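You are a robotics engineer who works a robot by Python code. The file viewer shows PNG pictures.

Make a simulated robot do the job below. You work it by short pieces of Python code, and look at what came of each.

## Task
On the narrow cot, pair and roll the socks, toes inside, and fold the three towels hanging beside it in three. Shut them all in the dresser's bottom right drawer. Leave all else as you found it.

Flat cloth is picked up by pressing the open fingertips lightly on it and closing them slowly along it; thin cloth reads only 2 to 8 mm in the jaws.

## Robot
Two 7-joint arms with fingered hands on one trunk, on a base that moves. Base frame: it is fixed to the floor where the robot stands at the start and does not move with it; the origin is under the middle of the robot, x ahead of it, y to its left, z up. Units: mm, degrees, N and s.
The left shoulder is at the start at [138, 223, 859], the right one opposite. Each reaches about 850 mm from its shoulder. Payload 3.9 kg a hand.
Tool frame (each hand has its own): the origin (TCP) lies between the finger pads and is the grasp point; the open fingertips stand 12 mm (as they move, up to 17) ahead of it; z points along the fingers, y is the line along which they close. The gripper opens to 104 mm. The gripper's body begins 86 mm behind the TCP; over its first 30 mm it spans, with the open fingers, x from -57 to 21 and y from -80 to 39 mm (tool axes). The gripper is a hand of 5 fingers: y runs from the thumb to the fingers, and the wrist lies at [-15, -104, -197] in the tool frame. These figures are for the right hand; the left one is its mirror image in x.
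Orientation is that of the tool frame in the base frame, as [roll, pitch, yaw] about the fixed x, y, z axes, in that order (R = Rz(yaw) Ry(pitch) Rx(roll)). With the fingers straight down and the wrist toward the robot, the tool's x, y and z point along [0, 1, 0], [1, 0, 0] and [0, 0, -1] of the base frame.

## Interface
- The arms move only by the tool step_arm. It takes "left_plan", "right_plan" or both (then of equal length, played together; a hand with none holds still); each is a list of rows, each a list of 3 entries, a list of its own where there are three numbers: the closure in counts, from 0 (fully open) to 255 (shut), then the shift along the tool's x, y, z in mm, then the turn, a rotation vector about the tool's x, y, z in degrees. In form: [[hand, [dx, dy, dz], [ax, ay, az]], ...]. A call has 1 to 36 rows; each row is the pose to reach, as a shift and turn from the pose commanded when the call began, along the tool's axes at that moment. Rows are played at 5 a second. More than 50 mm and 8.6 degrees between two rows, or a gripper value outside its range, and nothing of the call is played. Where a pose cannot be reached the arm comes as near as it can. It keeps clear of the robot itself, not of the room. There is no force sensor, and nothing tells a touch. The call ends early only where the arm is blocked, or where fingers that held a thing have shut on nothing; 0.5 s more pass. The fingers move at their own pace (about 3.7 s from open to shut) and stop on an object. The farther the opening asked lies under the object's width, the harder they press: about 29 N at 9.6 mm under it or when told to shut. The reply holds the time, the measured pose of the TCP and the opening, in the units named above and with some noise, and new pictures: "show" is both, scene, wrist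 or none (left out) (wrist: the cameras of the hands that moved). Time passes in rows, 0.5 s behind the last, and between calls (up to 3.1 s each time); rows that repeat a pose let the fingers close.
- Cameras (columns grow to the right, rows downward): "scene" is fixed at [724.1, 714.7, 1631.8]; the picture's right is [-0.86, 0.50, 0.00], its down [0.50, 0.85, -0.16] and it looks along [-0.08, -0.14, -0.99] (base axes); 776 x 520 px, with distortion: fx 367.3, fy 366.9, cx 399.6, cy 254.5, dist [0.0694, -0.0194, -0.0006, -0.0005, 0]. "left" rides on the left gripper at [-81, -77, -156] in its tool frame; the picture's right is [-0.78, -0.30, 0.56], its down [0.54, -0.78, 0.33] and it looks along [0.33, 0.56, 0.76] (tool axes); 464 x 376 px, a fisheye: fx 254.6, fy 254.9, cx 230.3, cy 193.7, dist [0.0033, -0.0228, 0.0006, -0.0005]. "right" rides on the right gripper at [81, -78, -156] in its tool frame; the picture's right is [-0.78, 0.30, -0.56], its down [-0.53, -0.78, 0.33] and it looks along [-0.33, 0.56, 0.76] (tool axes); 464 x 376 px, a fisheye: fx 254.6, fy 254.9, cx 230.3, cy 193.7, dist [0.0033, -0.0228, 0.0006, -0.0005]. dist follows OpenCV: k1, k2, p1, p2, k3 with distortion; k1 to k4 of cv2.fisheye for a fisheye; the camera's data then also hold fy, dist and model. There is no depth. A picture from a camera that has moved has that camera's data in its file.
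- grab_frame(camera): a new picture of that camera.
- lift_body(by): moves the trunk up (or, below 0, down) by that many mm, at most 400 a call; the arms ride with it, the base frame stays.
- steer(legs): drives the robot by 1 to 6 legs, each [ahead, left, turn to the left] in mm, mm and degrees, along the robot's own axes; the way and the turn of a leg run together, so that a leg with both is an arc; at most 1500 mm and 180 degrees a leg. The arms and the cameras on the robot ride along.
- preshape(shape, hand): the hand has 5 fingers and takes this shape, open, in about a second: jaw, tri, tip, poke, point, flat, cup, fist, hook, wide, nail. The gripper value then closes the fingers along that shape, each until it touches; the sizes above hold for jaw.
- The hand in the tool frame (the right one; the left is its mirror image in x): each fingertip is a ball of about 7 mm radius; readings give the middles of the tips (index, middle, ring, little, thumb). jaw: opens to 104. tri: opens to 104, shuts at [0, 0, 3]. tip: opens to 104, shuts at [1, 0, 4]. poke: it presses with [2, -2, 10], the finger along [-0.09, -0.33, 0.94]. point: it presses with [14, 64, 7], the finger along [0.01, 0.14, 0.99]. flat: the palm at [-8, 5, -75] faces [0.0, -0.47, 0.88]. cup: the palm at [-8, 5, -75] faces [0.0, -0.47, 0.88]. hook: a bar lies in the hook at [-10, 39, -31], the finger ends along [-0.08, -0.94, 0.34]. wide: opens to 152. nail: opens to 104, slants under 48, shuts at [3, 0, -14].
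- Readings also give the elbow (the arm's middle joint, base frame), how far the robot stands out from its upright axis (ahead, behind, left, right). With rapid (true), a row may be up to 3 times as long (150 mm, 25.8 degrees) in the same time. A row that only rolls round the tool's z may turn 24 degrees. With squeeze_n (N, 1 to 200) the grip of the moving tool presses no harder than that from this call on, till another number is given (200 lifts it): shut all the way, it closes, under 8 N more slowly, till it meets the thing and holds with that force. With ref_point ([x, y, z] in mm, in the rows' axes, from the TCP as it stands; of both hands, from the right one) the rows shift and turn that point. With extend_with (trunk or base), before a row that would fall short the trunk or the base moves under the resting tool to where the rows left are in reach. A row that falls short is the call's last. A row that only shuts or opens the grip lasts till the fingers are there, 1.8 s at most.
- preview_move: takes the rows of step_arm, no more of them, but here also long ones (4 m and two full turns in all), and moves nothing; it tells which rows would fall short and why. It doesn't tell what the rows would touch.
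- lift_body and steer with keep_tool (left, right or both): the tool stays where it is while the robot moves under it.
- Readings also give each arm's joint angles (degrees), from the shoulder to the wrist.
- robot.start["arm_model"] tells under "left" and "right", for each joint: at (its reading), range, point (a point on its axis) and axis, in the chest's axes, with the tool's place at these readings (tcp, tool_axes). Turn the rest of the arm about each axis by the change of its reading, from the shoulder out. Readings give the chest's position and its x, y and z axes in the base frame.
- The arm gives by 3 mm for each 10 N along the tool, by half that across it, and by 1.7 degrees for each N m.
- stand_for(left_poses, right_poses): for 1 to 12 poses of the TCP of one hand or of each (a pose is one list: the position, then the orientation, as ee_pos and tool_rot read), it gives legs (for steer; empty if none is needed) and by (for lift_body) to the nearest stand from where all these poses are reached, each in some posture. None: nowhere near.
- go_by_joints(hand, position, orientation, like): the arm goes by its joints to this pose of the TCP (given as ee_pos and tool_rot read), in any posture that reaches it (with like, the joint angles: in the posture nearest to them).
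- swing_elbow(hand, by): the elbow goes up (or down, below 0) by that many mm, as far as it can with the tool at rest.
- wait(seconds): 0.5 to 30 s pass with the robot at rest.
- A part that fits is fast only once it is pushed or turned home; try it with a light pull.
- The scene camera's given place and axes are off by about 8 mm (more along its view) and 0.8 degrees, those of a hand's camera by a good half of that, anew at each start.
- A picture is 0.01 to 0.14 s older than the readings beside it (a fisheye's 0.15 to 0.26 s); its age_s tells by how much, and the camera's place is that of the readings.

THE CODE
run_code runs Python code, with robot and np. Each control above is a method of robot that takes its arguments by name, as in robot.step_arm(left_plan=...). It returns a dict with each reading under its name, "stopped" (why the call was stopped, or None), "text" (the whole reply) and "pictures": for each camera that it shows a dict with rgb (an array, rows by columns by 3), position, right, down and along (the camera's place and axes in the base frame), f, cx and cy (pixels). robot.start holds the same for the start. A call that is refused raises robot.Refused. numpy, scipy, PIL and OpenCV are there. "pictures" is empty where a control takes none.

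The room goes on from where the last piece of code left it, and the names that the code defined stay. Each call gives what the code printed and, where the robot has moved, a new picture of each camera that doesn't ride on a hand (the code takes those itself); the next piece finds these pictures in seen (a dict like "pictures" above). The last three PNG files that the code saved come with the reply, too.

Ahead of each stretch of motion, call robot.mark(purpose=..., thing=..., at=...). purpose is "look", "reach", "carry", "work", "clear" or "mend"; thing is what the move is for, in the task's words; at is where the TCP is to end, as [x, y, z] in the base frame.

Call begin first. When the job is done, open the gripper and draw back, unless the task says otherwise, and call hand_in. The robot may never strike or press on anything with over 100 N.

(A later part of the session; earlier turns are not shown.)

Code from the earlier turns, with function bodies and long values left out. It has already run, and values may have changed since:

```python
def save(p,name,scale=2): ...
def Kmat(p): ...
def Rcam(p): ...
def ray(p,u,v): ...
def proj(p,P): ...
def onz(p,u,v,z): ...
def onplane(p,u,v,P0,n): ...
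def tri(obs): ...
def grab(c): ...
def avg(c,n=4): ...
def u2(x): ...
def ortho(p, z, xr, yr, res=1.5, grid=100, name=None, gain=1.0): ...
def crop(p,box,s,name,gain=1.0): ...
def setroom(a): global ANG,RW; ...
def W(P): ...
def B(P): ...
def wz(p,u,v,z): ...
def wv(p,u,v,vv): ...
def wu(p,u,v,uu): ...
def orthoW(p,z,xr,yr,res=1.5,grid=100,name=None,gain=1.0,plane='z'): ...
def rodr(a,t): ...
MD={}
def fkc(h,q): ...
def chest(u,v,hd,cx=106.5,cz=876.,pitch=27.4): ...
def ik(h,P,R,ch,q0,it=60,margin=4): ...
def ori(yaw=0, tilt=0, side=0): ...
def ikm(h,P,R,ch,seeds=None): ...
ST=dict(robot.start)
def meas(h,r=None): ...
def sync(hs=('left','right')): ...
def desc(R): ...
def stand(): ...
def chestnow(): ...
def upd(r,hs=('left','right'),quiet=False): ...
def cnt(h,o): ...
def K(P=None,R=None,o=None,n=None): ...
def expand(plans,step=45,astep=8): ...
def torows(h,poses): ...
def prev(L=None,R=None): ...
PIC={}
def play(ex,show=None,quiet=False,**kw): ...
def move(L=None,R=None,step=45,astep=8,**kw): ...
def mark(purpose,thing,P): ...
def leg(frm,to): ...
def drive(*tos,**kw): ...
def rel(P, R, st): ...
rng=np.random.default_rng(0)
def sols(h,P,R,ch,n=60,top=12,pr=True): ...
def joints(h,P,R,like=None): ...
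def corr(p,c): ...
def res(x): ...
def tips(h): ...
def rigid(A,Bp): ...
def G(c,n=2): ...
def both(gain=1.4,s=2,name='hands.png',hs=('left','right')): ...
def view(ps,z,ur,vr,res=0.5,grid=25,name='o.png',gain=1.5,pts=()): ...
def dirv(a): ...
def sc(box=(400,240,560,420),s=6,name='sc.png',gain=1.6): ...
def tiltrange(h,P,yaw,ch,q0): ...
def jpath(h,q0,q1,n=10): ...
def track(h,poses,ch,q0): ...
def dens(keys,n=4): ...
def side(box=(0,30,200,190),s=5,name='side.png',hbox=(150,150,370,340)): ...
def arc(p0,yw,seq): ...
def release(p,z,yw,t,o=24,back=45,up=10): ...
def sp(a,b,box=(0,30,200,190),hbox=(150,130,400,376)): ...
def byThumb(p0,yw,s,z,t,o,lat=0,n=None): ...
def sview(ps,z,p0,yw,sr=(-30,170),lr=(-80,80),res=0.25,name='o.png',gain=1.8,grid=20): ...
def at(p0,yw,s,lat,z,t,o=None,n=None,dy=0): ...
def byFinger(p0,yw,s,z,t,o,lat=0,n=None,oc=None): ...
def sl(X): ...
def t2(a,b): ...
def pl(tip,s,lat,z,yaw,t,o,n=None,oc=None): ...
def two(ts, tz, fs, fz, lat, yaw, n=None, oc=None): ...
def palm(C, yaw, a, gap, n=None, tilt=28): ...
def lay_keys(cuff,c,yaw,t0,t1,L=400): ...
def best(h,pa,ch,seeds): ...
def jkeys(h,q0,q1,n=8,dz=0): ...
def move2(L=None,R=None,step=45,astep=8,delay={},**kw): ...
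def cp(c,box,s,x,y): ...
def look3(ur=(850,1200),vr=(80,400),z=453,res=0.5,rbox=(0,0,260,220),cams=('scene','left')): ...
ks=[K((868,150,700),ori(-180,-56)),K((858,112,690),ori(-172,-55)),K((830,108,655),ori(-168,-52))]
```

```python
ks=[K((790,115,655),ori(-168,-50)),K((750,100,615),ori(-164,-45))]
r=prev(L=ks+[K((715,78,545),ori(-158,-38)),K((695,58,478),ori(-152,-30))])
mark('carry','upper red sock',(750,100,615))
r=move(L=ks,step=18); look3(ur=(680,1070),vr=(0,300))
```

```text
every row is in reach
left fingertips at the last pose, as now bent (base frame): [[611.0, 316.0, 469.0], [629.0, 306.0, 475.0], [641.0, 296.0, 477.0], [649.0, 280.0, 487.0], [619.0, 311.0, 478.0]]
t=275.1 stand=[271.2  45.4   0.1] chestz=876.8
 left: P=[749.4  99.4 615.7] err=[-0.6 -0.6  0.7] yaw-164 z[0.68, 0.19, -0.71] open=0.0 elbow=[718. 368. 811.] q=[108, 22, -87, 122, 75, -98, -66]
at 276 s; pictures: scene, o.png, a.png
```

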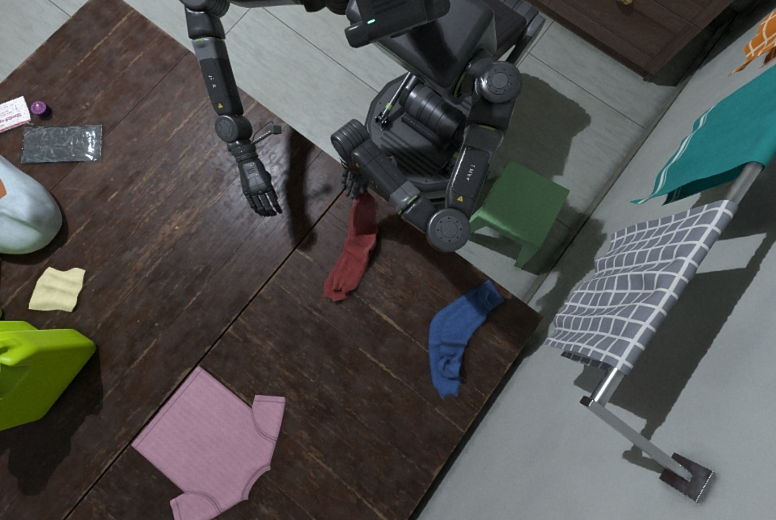

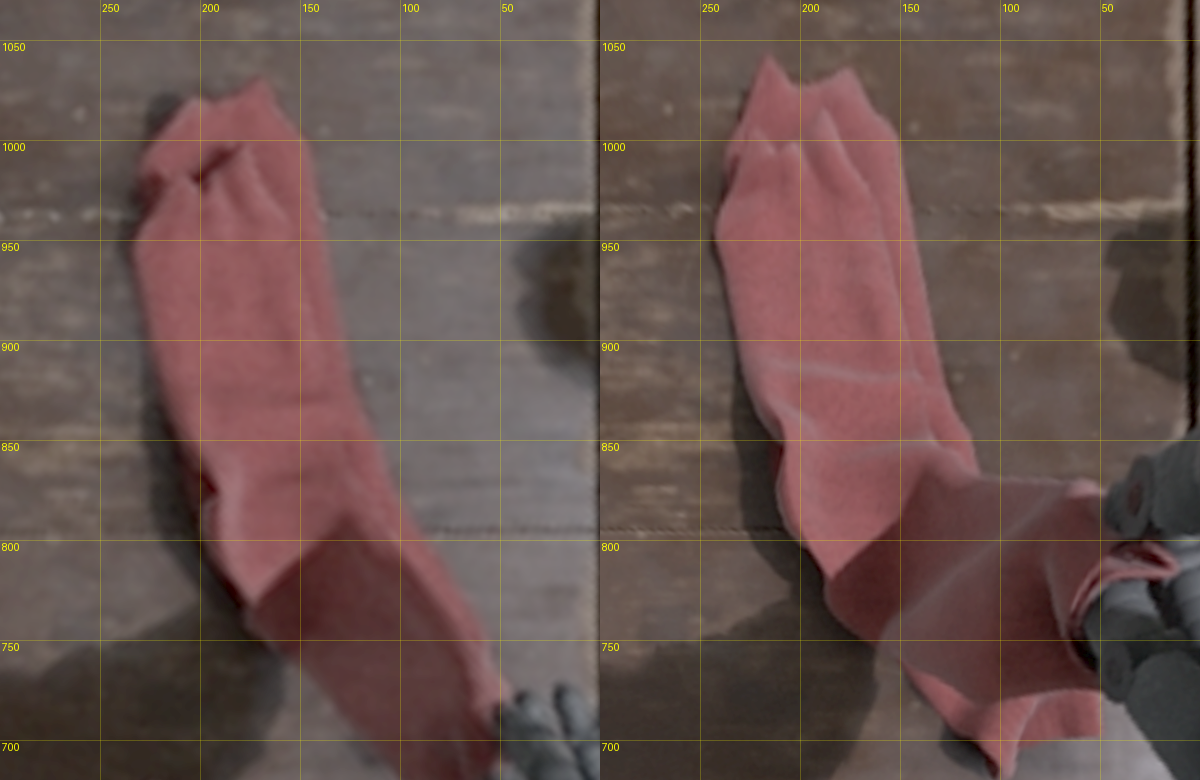

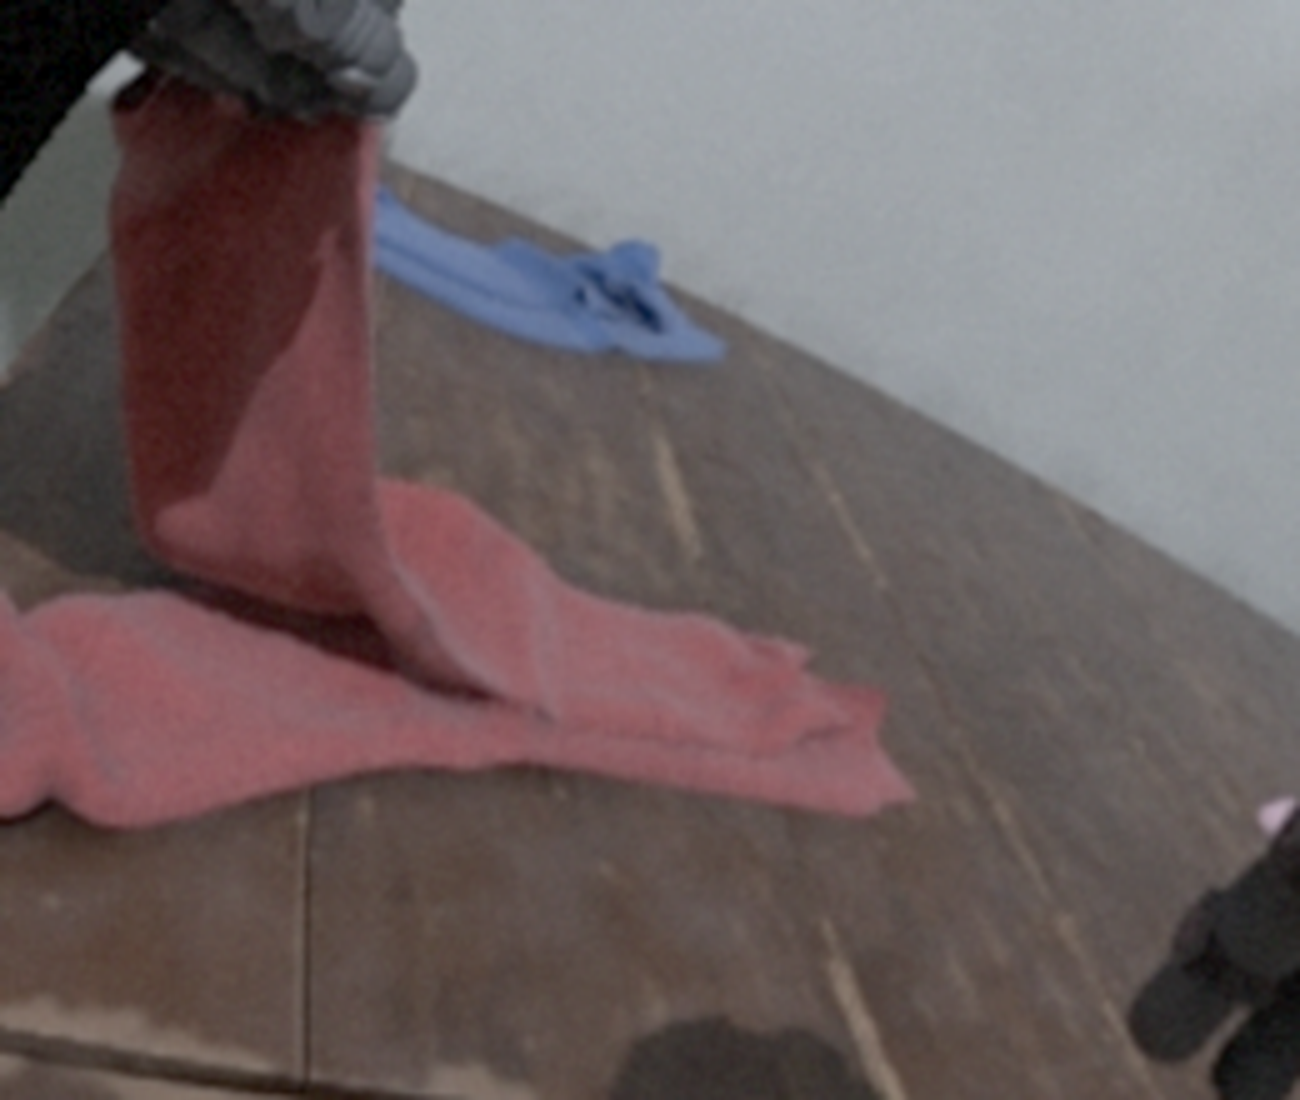

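```python
ch=chestnow()
for P,yaw in [((1020,190,463),9),((950,178,463),9),((870,165,463),15),((800,140,463),28),((740,100,463),33)]:
    for h,seed in (('left',[80,30,-70,100,60,-60,10]),('right',[100,0,-100,90,20,-60,80])):
        out=[]
        for t in (-22,0,25,54):
            best_=None
            for s in [seed]+[rng.uniform(MD[h]['rng'][:,0]*.6,MD[h]['rng'][:,1]*.6) for _ in range(6)]:
                q,e_,pts=ik(h,np.array(P)+[0,0,30*(t>20)],ori(yaw,t),ch,s,it=80)
                m=np.minimum(q-MD[h]['rng'][:,0],MD[h]['rng'][:,1]-q).min()
                if best_ is None or (e_<1,m)>(best_[0]<1,best_[1]): best_=(e_,m,q)
                if e_<1 and s is seed: break
            out.append(f"{t}:{best_[0]:.0f}/{best_[1]:.0f}"+(str(np.round(best_[2]).astype(int).tolist()) if t in(-22,54) else ''))
        print(P,yaw,h,*out)
```

```text
(1020, 190, 463) 9 left -22:0/32[94, 9, -65, 35, 52, -69, 34] 0:0/44 25:0/46 54:0/30[45, 7, -29, 76, -80, -35, 95]
(1020, 190, 463) 9 right -22:58/4[100, -19, -98, 20, 75, -51, 39] 0:16/4 25:0/12 54:0/9[82, -14, -104, 38, -41, -59, 124]
(950, 178, 463) 9 left -22:0/37[86, 22, -66, 67, 48, -78, 50] 0:0/42 25:0/45 54:0/37[37, 14, -37, 90, -75, -45, 92]
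(950, 178, 463) 9 right -22:15/4[98, -19, -90, 26, 65, -62, 42] 0:0/14 25:0/20 54:0/18[81, -5, -106, 63, -39, -73, 117]
(870, 165, 463) 15 left -22:0/27[78, 28, -64, 90, 42, -88, 67] 0:0/28 25:0/30 54:0/42[34, 19, -51, 100, -75, -66, 91]
(870, 165, 463) 15 right -22:0/15[100, -8, -97, 56, 65, -68, 56] 0:0/23 25:0/27 54:0/26[79, 3, -111, 83, -43, -81, 113]
(800, 140, 463) 28 left -22:0/16[70, 28, -62, 104, 35, -99, 88] 0:0/10 25:0/8 54:0/21[36, 14, -66, 99, -77, -94, 90]
(800, 140, 463) 28 right -22:0/24[101, 1, -102, 80, 63, -67, 58] 0:0/32 25:0/36 54:0/33[77, 15, -114, 99, -54, -75, 112]
(740, 100, 463) 33 left -22:0/6[64, 23, -63, 112, 29, -109, 99] 0:0/4 25:0/5 54:0/7[36, 7, -75, 96, -81, -108, 88]
(740, 100, 463) 33 right -22:0/33[101, 10, -104, 98, 57, -69, 64] 0:0/31 25:0/23 54:0/28[76, 24, -119, 110, -62, -76, 112]
at 276 s; pictures: none, as the robot has not moved
```

```python
mark('carry','upper red sock',(690,52,480))
ks=[K((716,74,548),ori(-158,-38)),K((690,52,482),ori(-150,-28))]
r=move(L=ks,step=18)
mark('clear','upper red sock',(760,130,620))
r=move(L=[K((688,51,484),ori(-150,-26),34,n=5),K((672,42,510),ori(-148,-26),40,n=2),K((690,70,570),ori(-135,-20),48)])
look3(ur=(640,1070),vr=(0,300))
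q0=ST['left_joint angles']; qt,e_,pts=ik('left',(1000,190,540),ori(9,-8),chestnow(),[90,25,-65,70,48,-70,40],it=120); print(qt.round(),e_); jpath('left',q0,qt)
```

```text
t=278.2 stand=[271.2  45.4   0.1] chestz=875.9
 left: P=[689.6  51.1 482.7] err=[-0.4 -0.9  0.7] yaw-150 z[0.41, 0.23, -0.88] open=0.0 elbow=[697. 342. 718.] q=[91, 17, -92, 110, 70, -85, -56]
t=280.6 stand=[271.2  45.4   0.1] chestz=875.9
 left: P=[689.1  69.1 571.2] err=[-0.9 -0.9  1.2] yaw-135 z[0.24, 0.24, -0.94] open=45.9 elbow=[697. 379. 746.] q=[95, 24, -79, 117, 84, -88, -45]
[ 92.  25. -66.  74.  41. -77.  54.] 0.10481534509018346
0.0 tcp [688.  68. 573.] elbow [698. 377. 746.] wrist [719.  78. 794.]
0.1 tcp [720.  67. 569.] elbow [697. 378. 745.] wrist [743.  82. 792.]
0.2 tcp [752.  70. 566.] elbow [697. 378. 744.] wrist [766.  87. 789.]
0.3 tcp [785.  74. 563.] elbow [696. 379. 742.] wrist [789.  94. 785.]
0.4 tcp [817.  81. 559.] elbow [695. 380. 741.] wrist [811. 103. 782.]
0.5 tcp [849.  91. 556.] elbow [694. 381. 740.] wrist [832. 114. 778.]
0.6 tcp [881. 104. 552.] elbow [693. 382. 739.] wrist [853. 127. 773.]
0.7 tcp [912. 120. 549.] elbow [692. 383. 738.] wrist [872. 141. 768.]
0.8 tcp [943. 140. 546.] elbow [691. 384. 736.] wrist [890. 157. 763.]
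0.9 tcp [972. 163. 543.] elbow [690. 385. 735.] wrist [907. 174. 757.]
1.0 tcp [1000.  190.  540.] elbow [689. 386. 734.] wrist [922. 193. 750.]
at 281 s; pictures: scene, o.png, a.png
```

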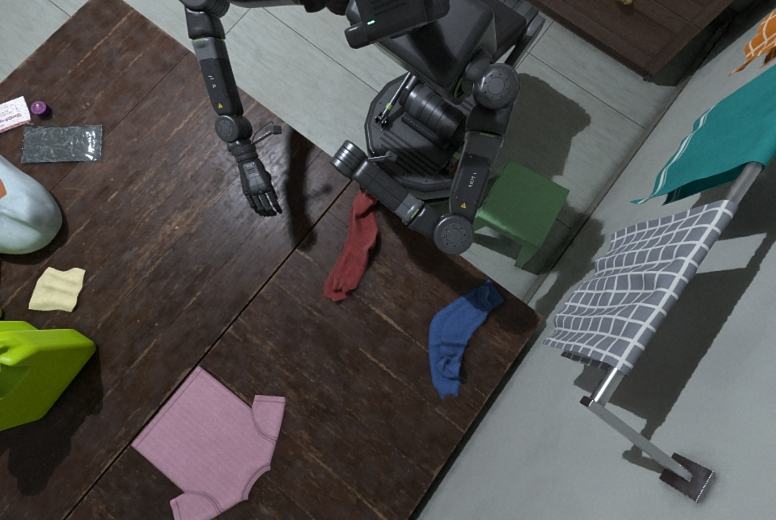

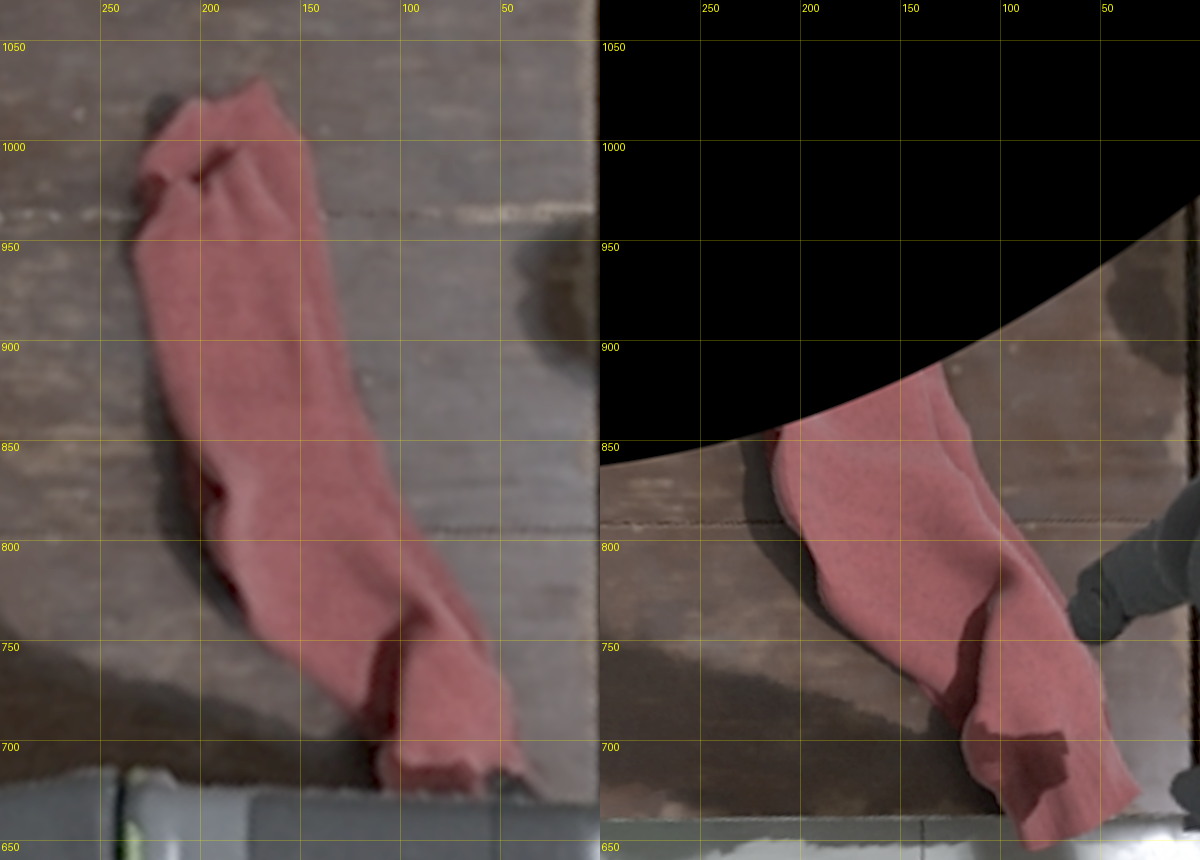

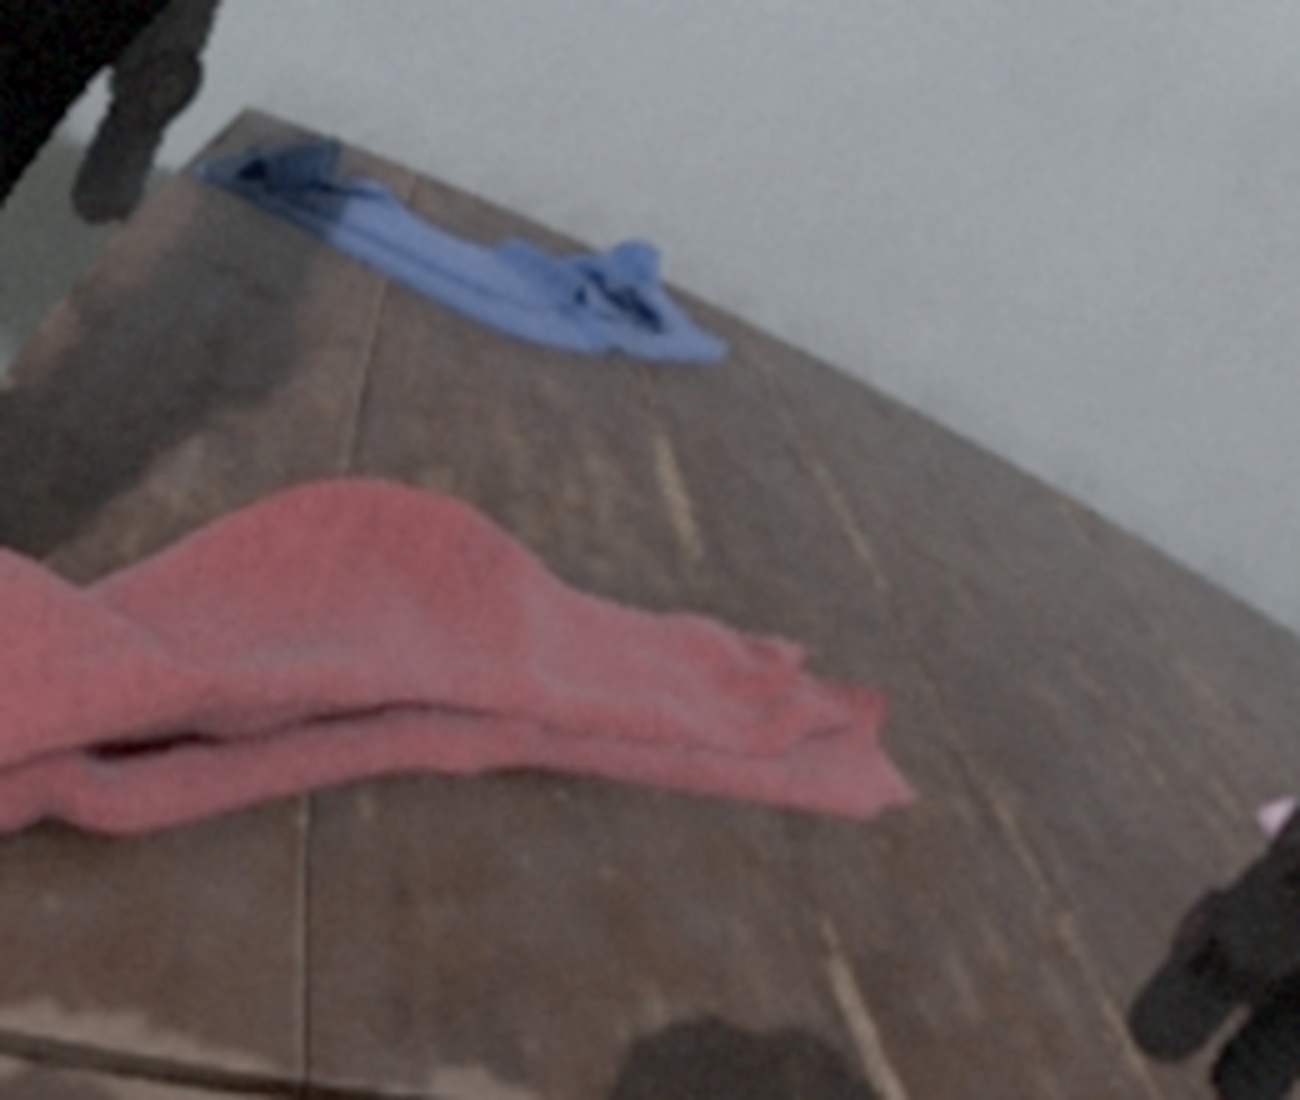

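```python
p0=np.array([1026.,191.]); yw=9; d_=dirv(yw)
kpre=two(64,492,-18,486,-2,12)
qt,e_,pts=ik('left',kpre['P']+[-12,0,35],kpre['R'],chestnow(),qt,it=120)
ks=jkeys('left',q0,qt,6,15); ks[-1]['o']=kpre['o']; 
for i,k in enumerate(ks): k['o']=48+(kpre['o']-48)*(i+1)/6
ks+=[kpre,two(64,470,-17,464,-2,12,n=2)]
r=prev(L=ks)
if 'every row' in r['text']:
    mark('reach','red socks toes',ks[-1]['P'])
    r=move(L=ks,squeeze_n=22); side(box=(60,60,260,200),hbox=(130,110,380,340))
```

```text
every row is in reach
left fingertips at the last pose, as now bent (base frame): [[888.0, 561.0, 465.0], [879.0, 575.0, 465.0], [870.0, 589.0, 469.0], [865.0, 602.0, 481.0], [833.0, 530.0, 470.0]]
t=286.2 stand=[271.2  45.4   0.1] chestz=876.0
 left: P=[1002.2  184.2  471. ] err=[-1.1 -1.2  0.5] yaw12 z[-0.06, -0.01, -1.0] open=68.5 elbow=[676. 377. 702.] q=[86, 23, -69, 72, 31, -69, 62]
at 286 s; pictures: scene, side.png
```

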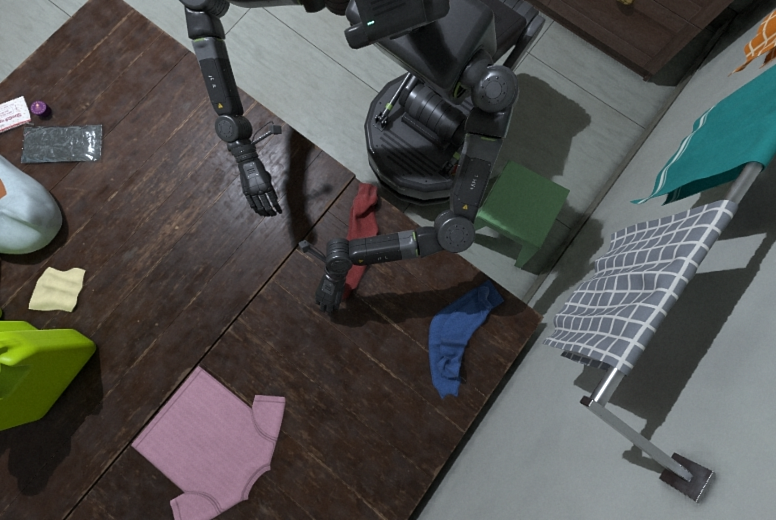

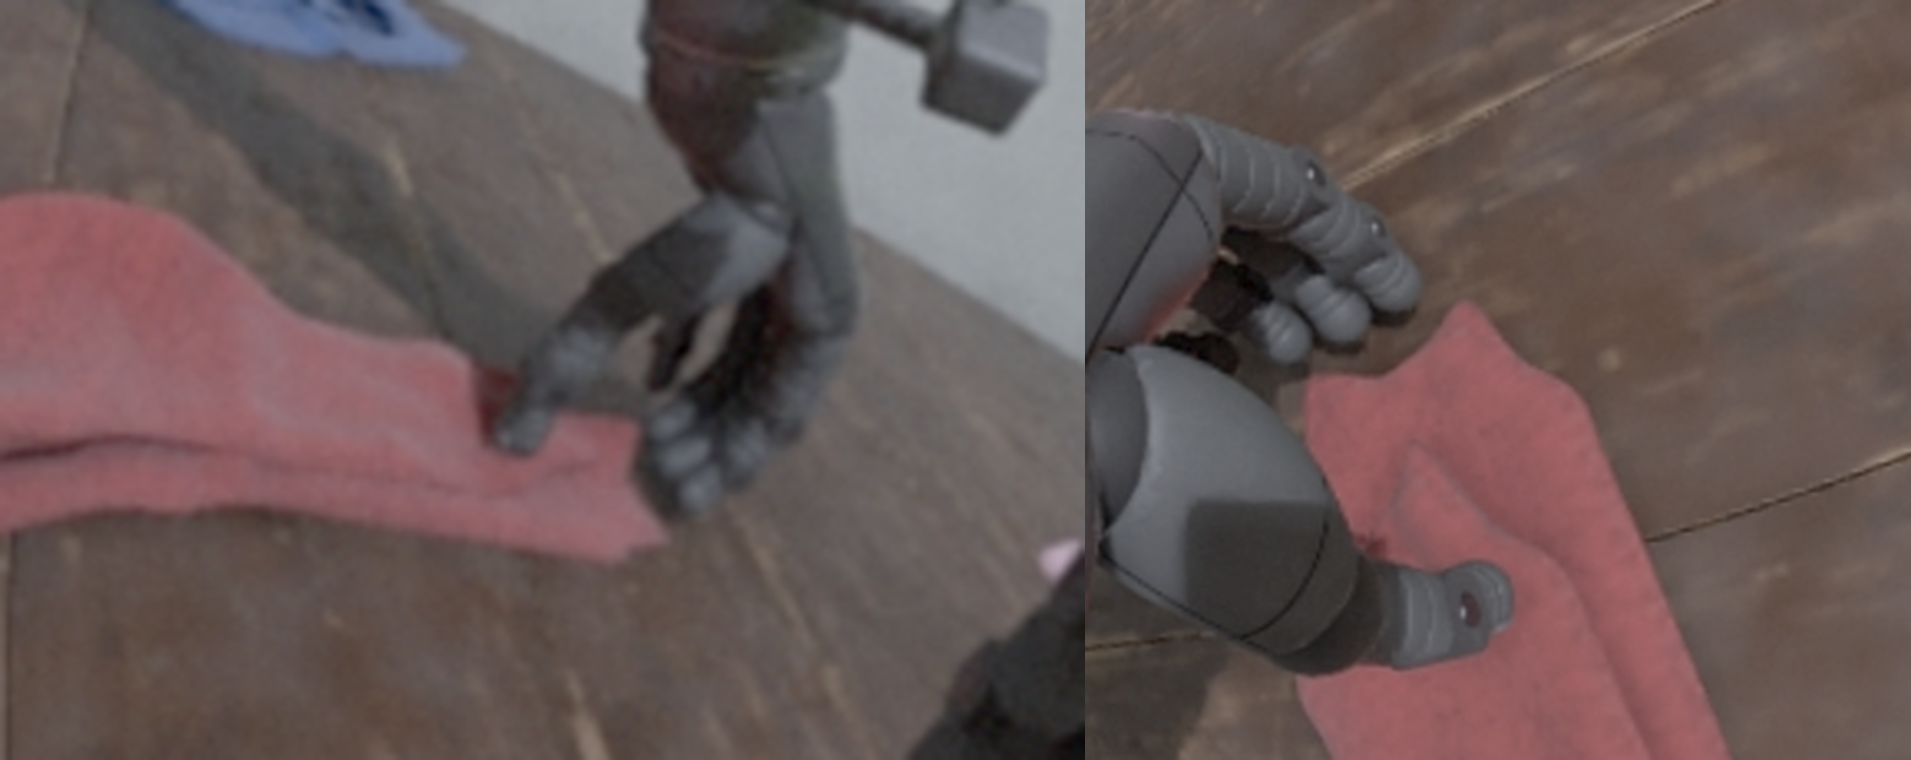

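```python
mark('work','red socks toes',pl('c',50,0,463,12,-5,0)['P'])
r=move(L=[two(63,462,-15,456.3,-2,12,n=2),two(63,462,16,456.3,-2,12,n=7)])
side(box=(60,60,260,200),hbox=(130,110,380,340))
```

```text
t=288.5 stand=[271.2  45.4   0.1] chestz=876.0
 left: P=[987.3 182.  462.8] err=[-0.3 -0.9  0.2] yaw12 z[-0.1, -0.02, -1.0] open=28.9 elbow=[672. 380. 697.] q=[84, 24, -69, 73, 32, -71, 62]
at 289 s; pictures: scene, side.png
```

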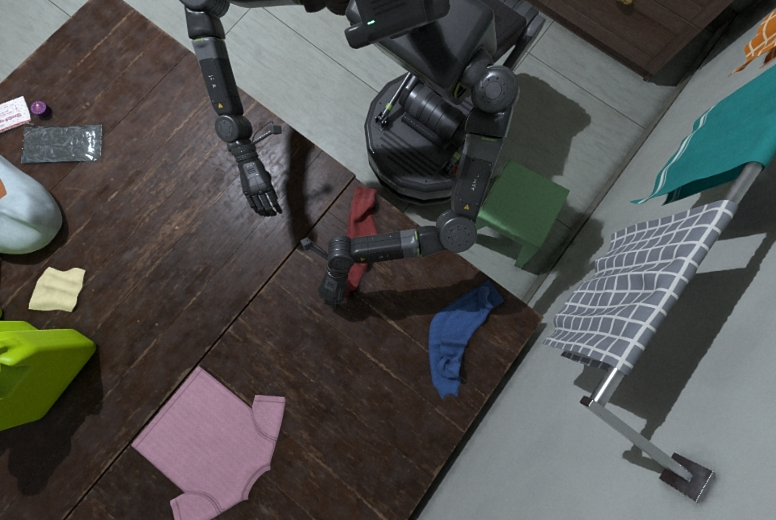

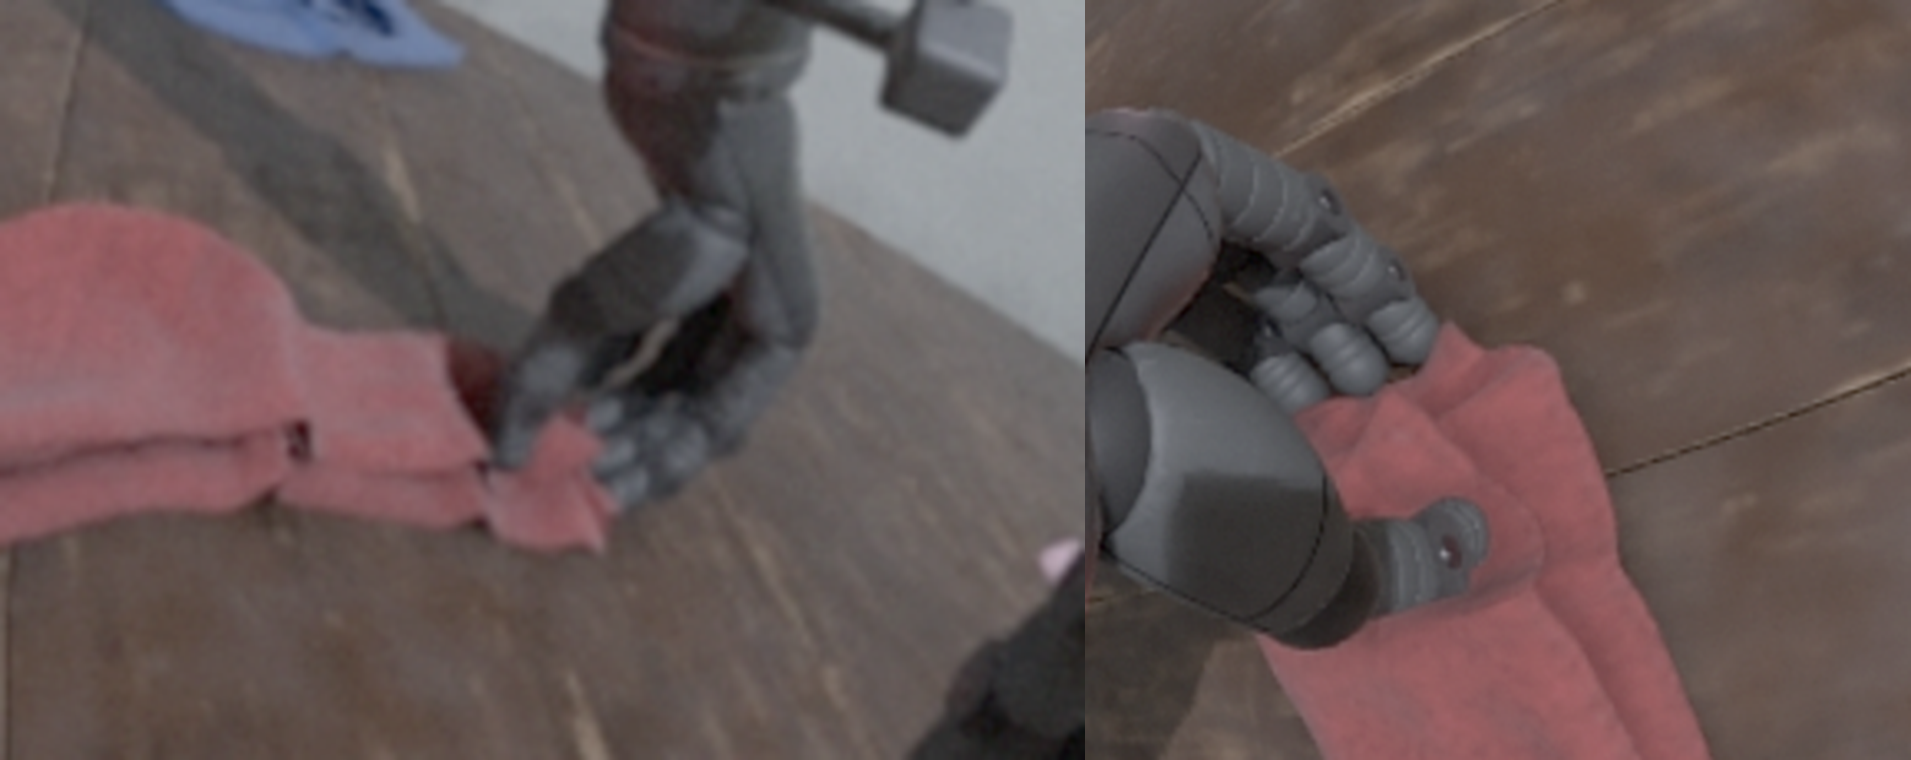

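```python
r=move(L=[two(62,458.5,18,456.3,-2,12,n=2),two(58,459,38,456.5,-2,12,n=5),pl('c',48,-2,461,12,-5,0,n=3),K(n=2)])
side(box=(60,60,260,200),hbox=(130,110,380,340))
```

```text
t=292.0 stand=[271.2  45.4   0.1] chestz=876.1
 left: P=[978.4 180.5 462.9] err=[-0.5 -1.   1.9] yaw12 z[-0.09, -0.02, -1.0] open=3.2 elbow=[668. 385. 694.] q=[83, 25, -69, 76, 31, -72, 64]
at 292 s; pictures: scene, side.png
```

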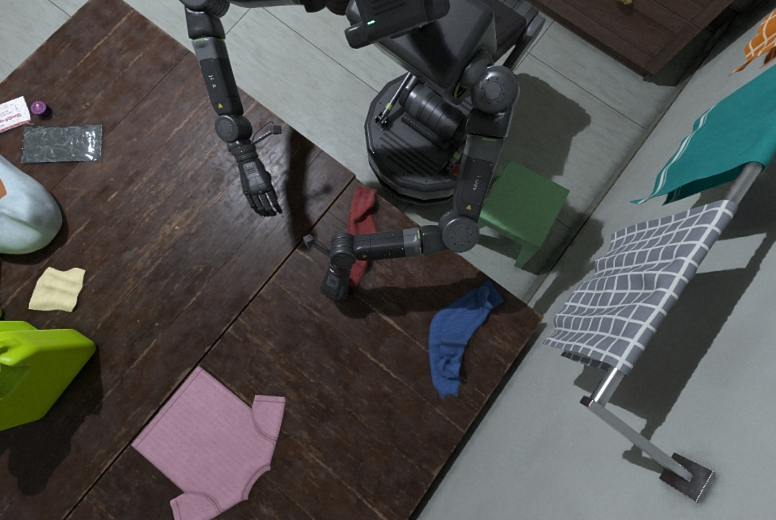

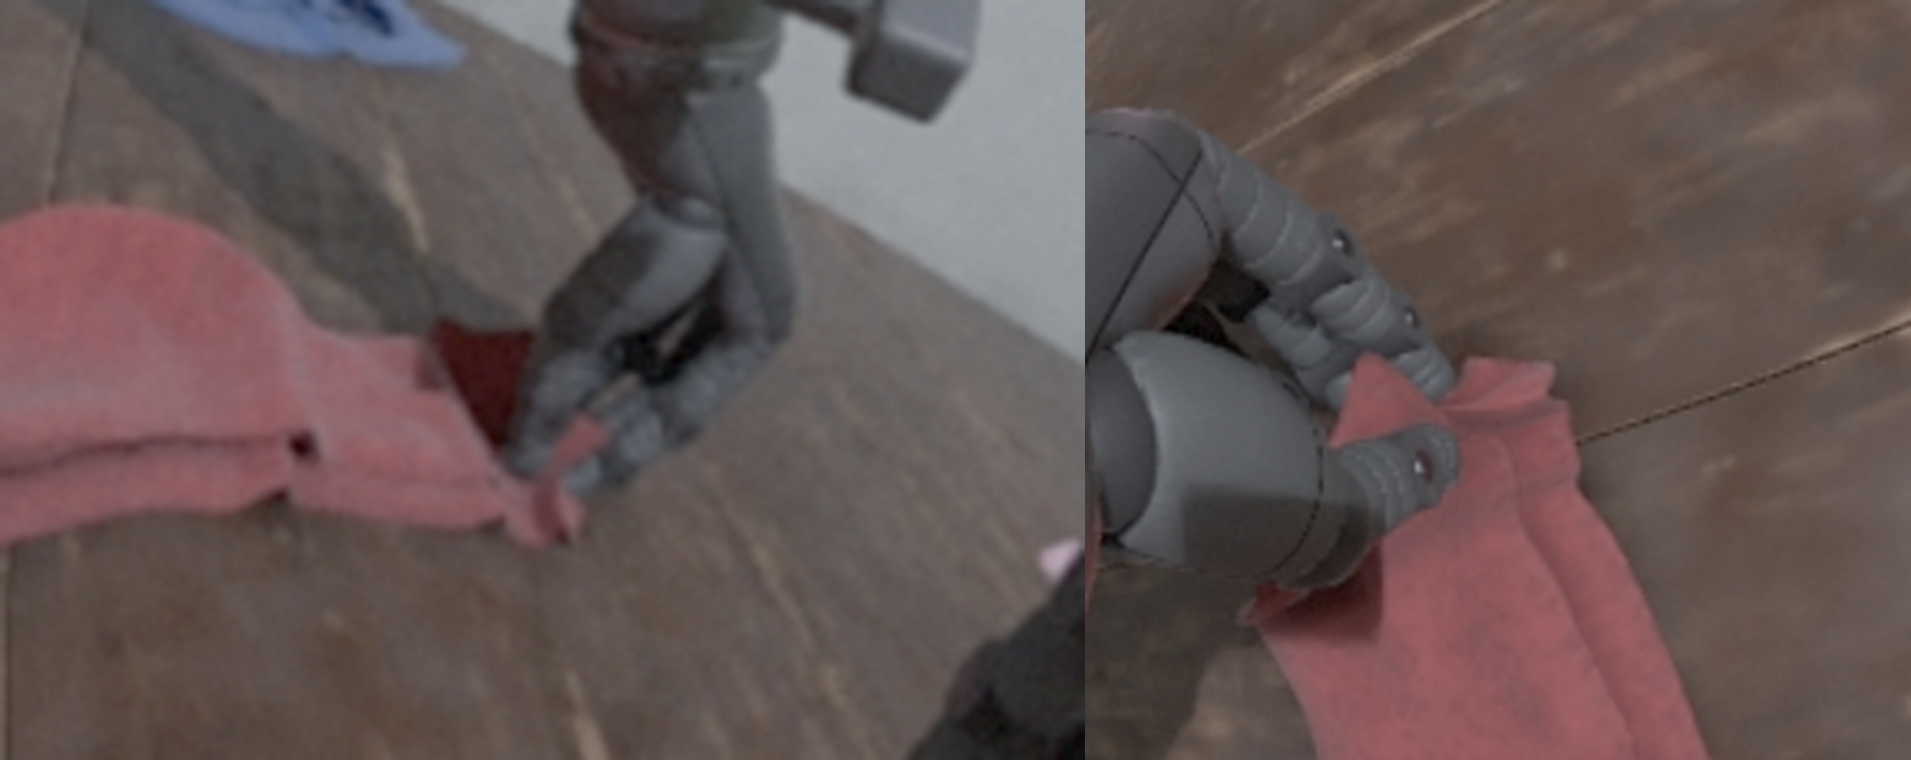

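```python
r=move(L=[pl('c',44,-2,475,12,-3,0,n=2),pl('c',44,-2,495,11,5,0,n=2)])
side(box=(60,60,260,200),hbox=(130,110,380,340))
```

```text
t=293.5 stand=[271.2  45.4   0.1] chestz=876.1
 left: P=[982.4 181.2 496. ] err=[-0.5 -0.9  1. ] yaw11 z[0.09, 0.01, -1.0] open=2.4 elbow=[660. 404. 698.] q=[83, 28, -71, 86, 21, -72, 70]
at 293 s; pictures: scene, side.png
```

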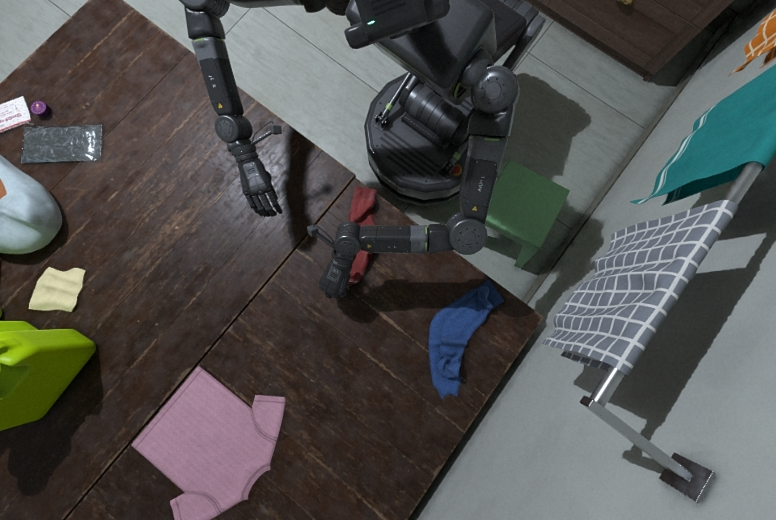

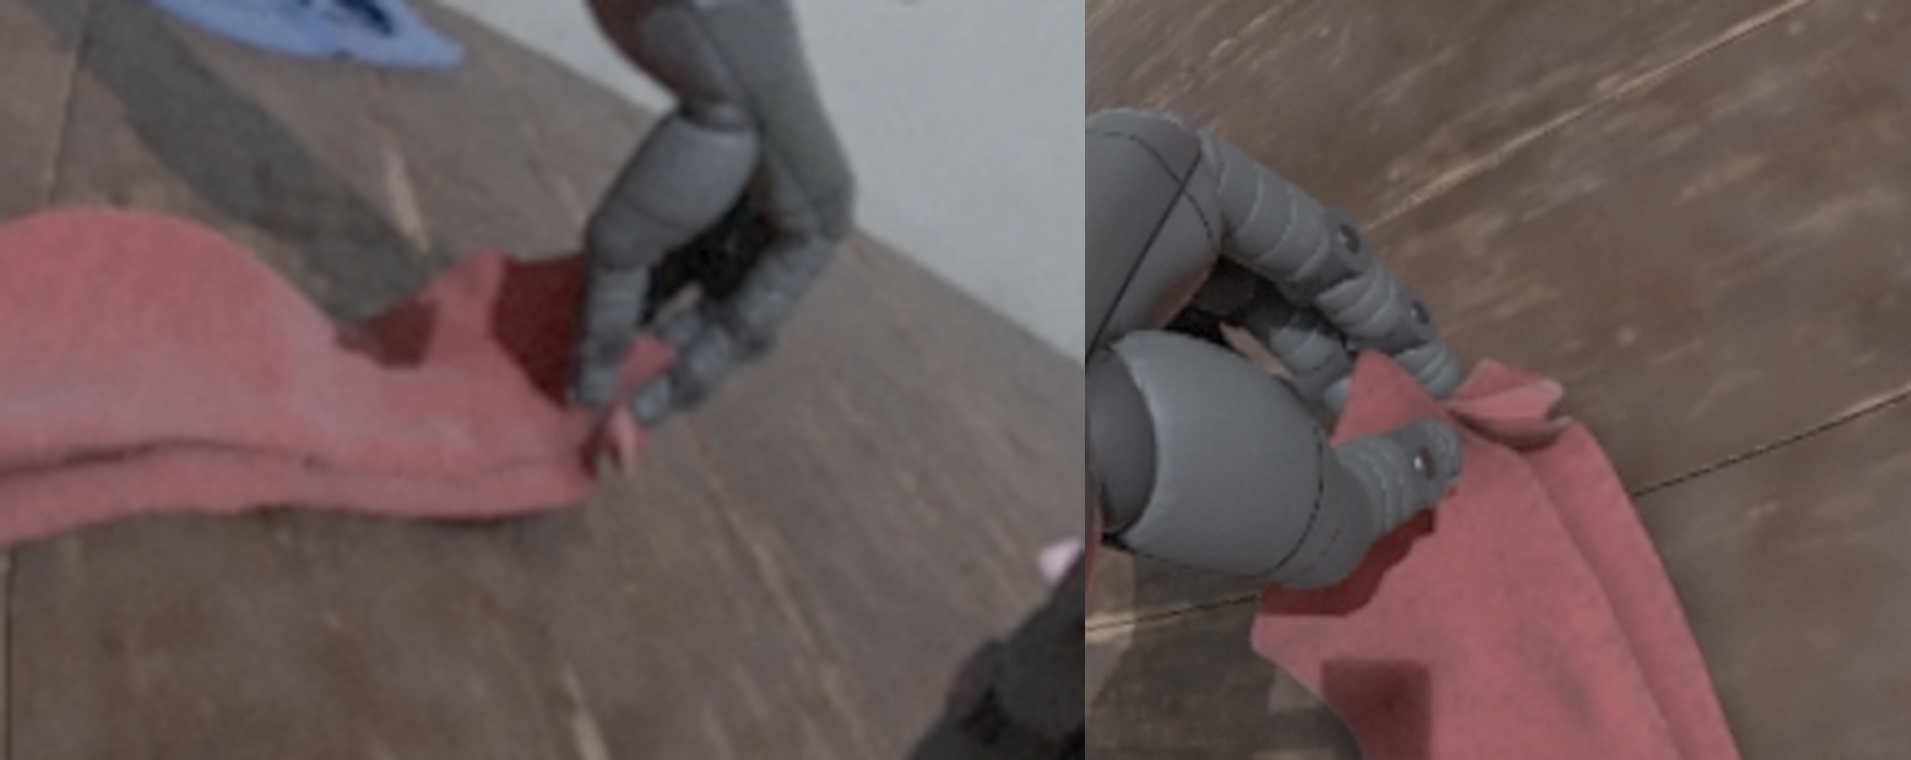

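```python
mark('work','red socks',pl('c',108,-2,477,9,45,0)['P'])
r=move(L=[pl('c',55,-2,503,10,16,0),pl('c',82,-2,502,9,31,0),pl('c',104,-2,489,9,45,0),pl('c',110,-2,477,9,45,0,n=2)],step=20)
side(box=(60,60,260,200),hbox=(130,110,380,340),name='a.png')
r=move(L=[two(124,465,107,477,-2,9,n=2),two(142,465,109,471,-2,9,n=3),two(166,467,109,467,-2,9,n=4)])
side(box=(60,60,260,200),hbox=(130,110,380,340))
```

```text
t=295.4 stand=[271.2  45.4   0.1] chestz=876.2
 left: P=[916.8 171.  477.9] err=[-0.8 -0.8  0.9] yaw9 z[0.7, 0.11, -0.71] open=2.1 elbow=[590. 421. 632.] q=[65, 32, -84, 98, -42, -78, 103]
t=298.4 stand=[271.2  45.4   0.1] chestz=876.4
 left: P=[890.  167.1 470.7] err=[-0.5 -0.4  0.2] yaw9 z[0.02, 0.01, -1.0] open=44.8 elbow=[628. 428. 675.] q=[76, 33, -72, 102, 18, -80, 76]
at 298 s; pictures: scene, a.png, side.png
```

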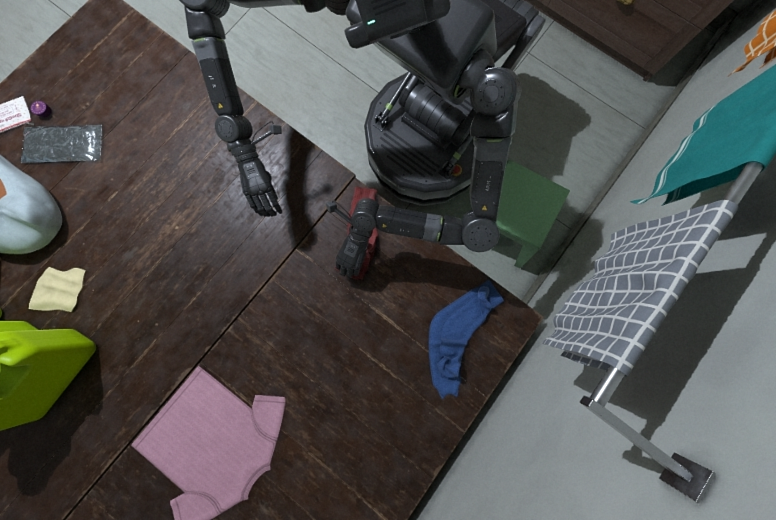

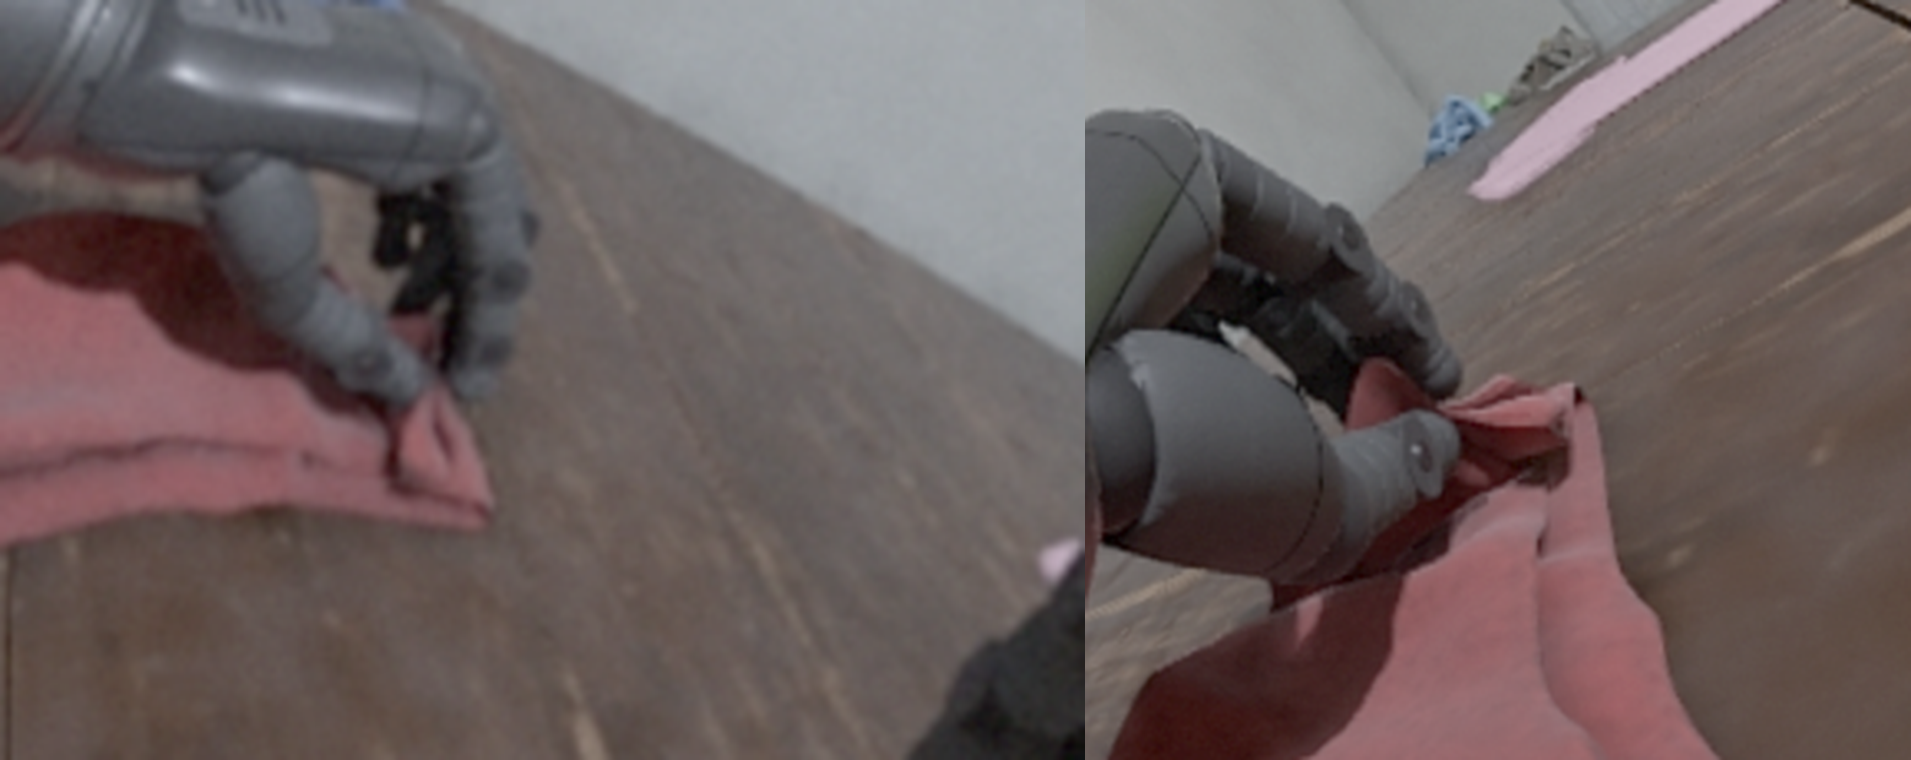

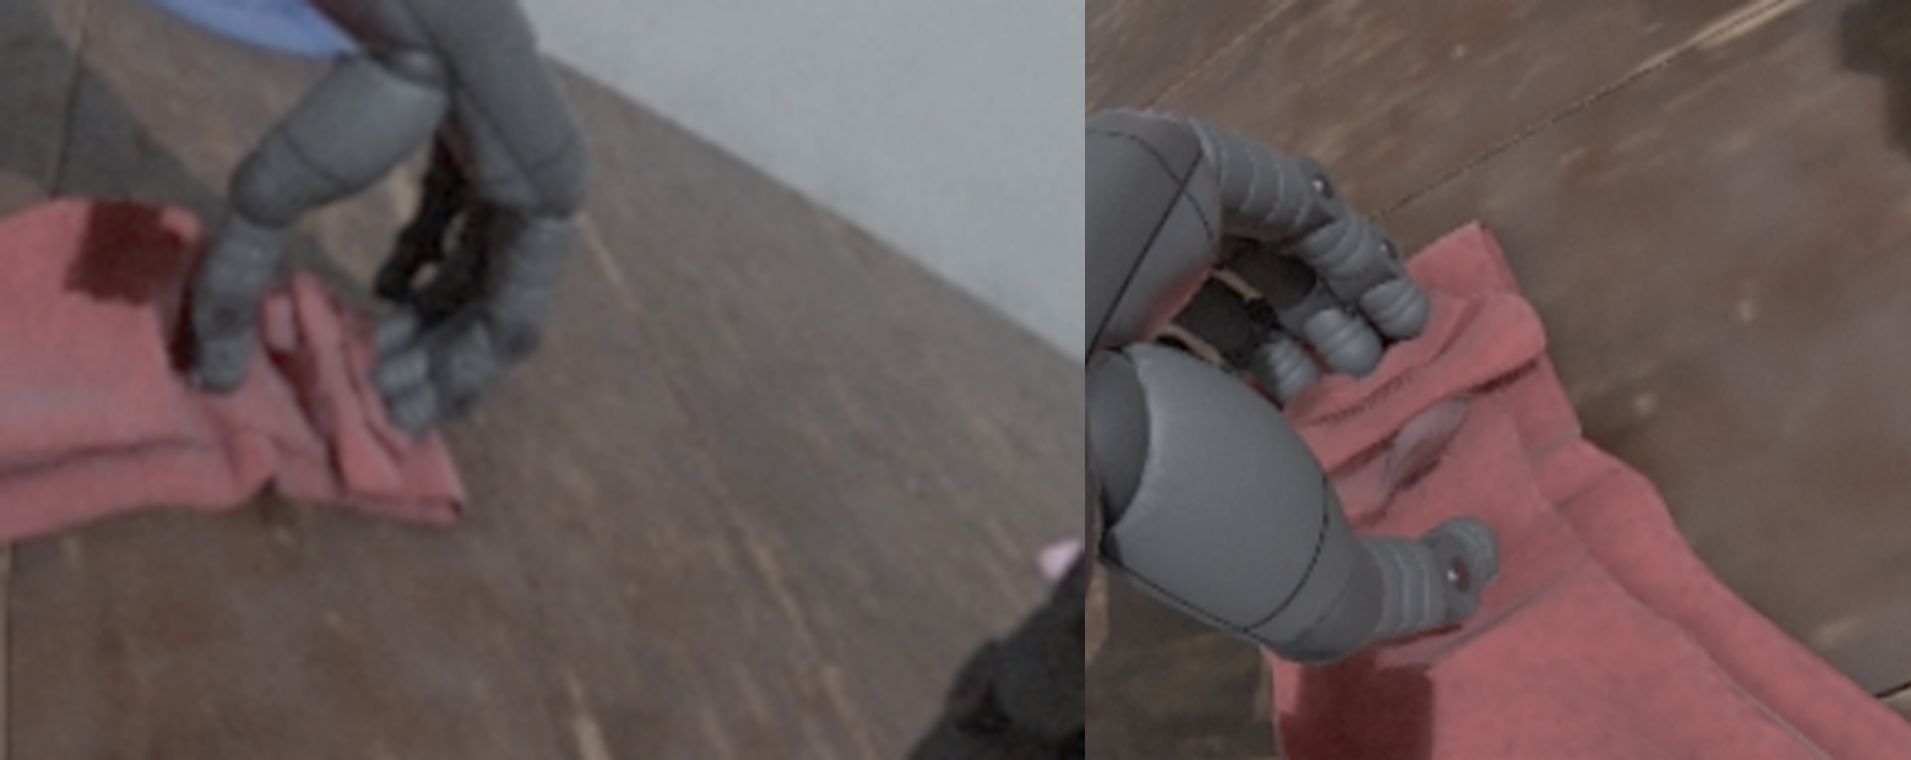

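```python
for c in ('left','right','scene'): PIC[c]=G(c,4)
sview([PIC['left'],PIC['right']],459,p0,yw,sr=(60,240),lr=(-80,80),res=0.2)
```

```text
at 298 s; pictures: o.png
```

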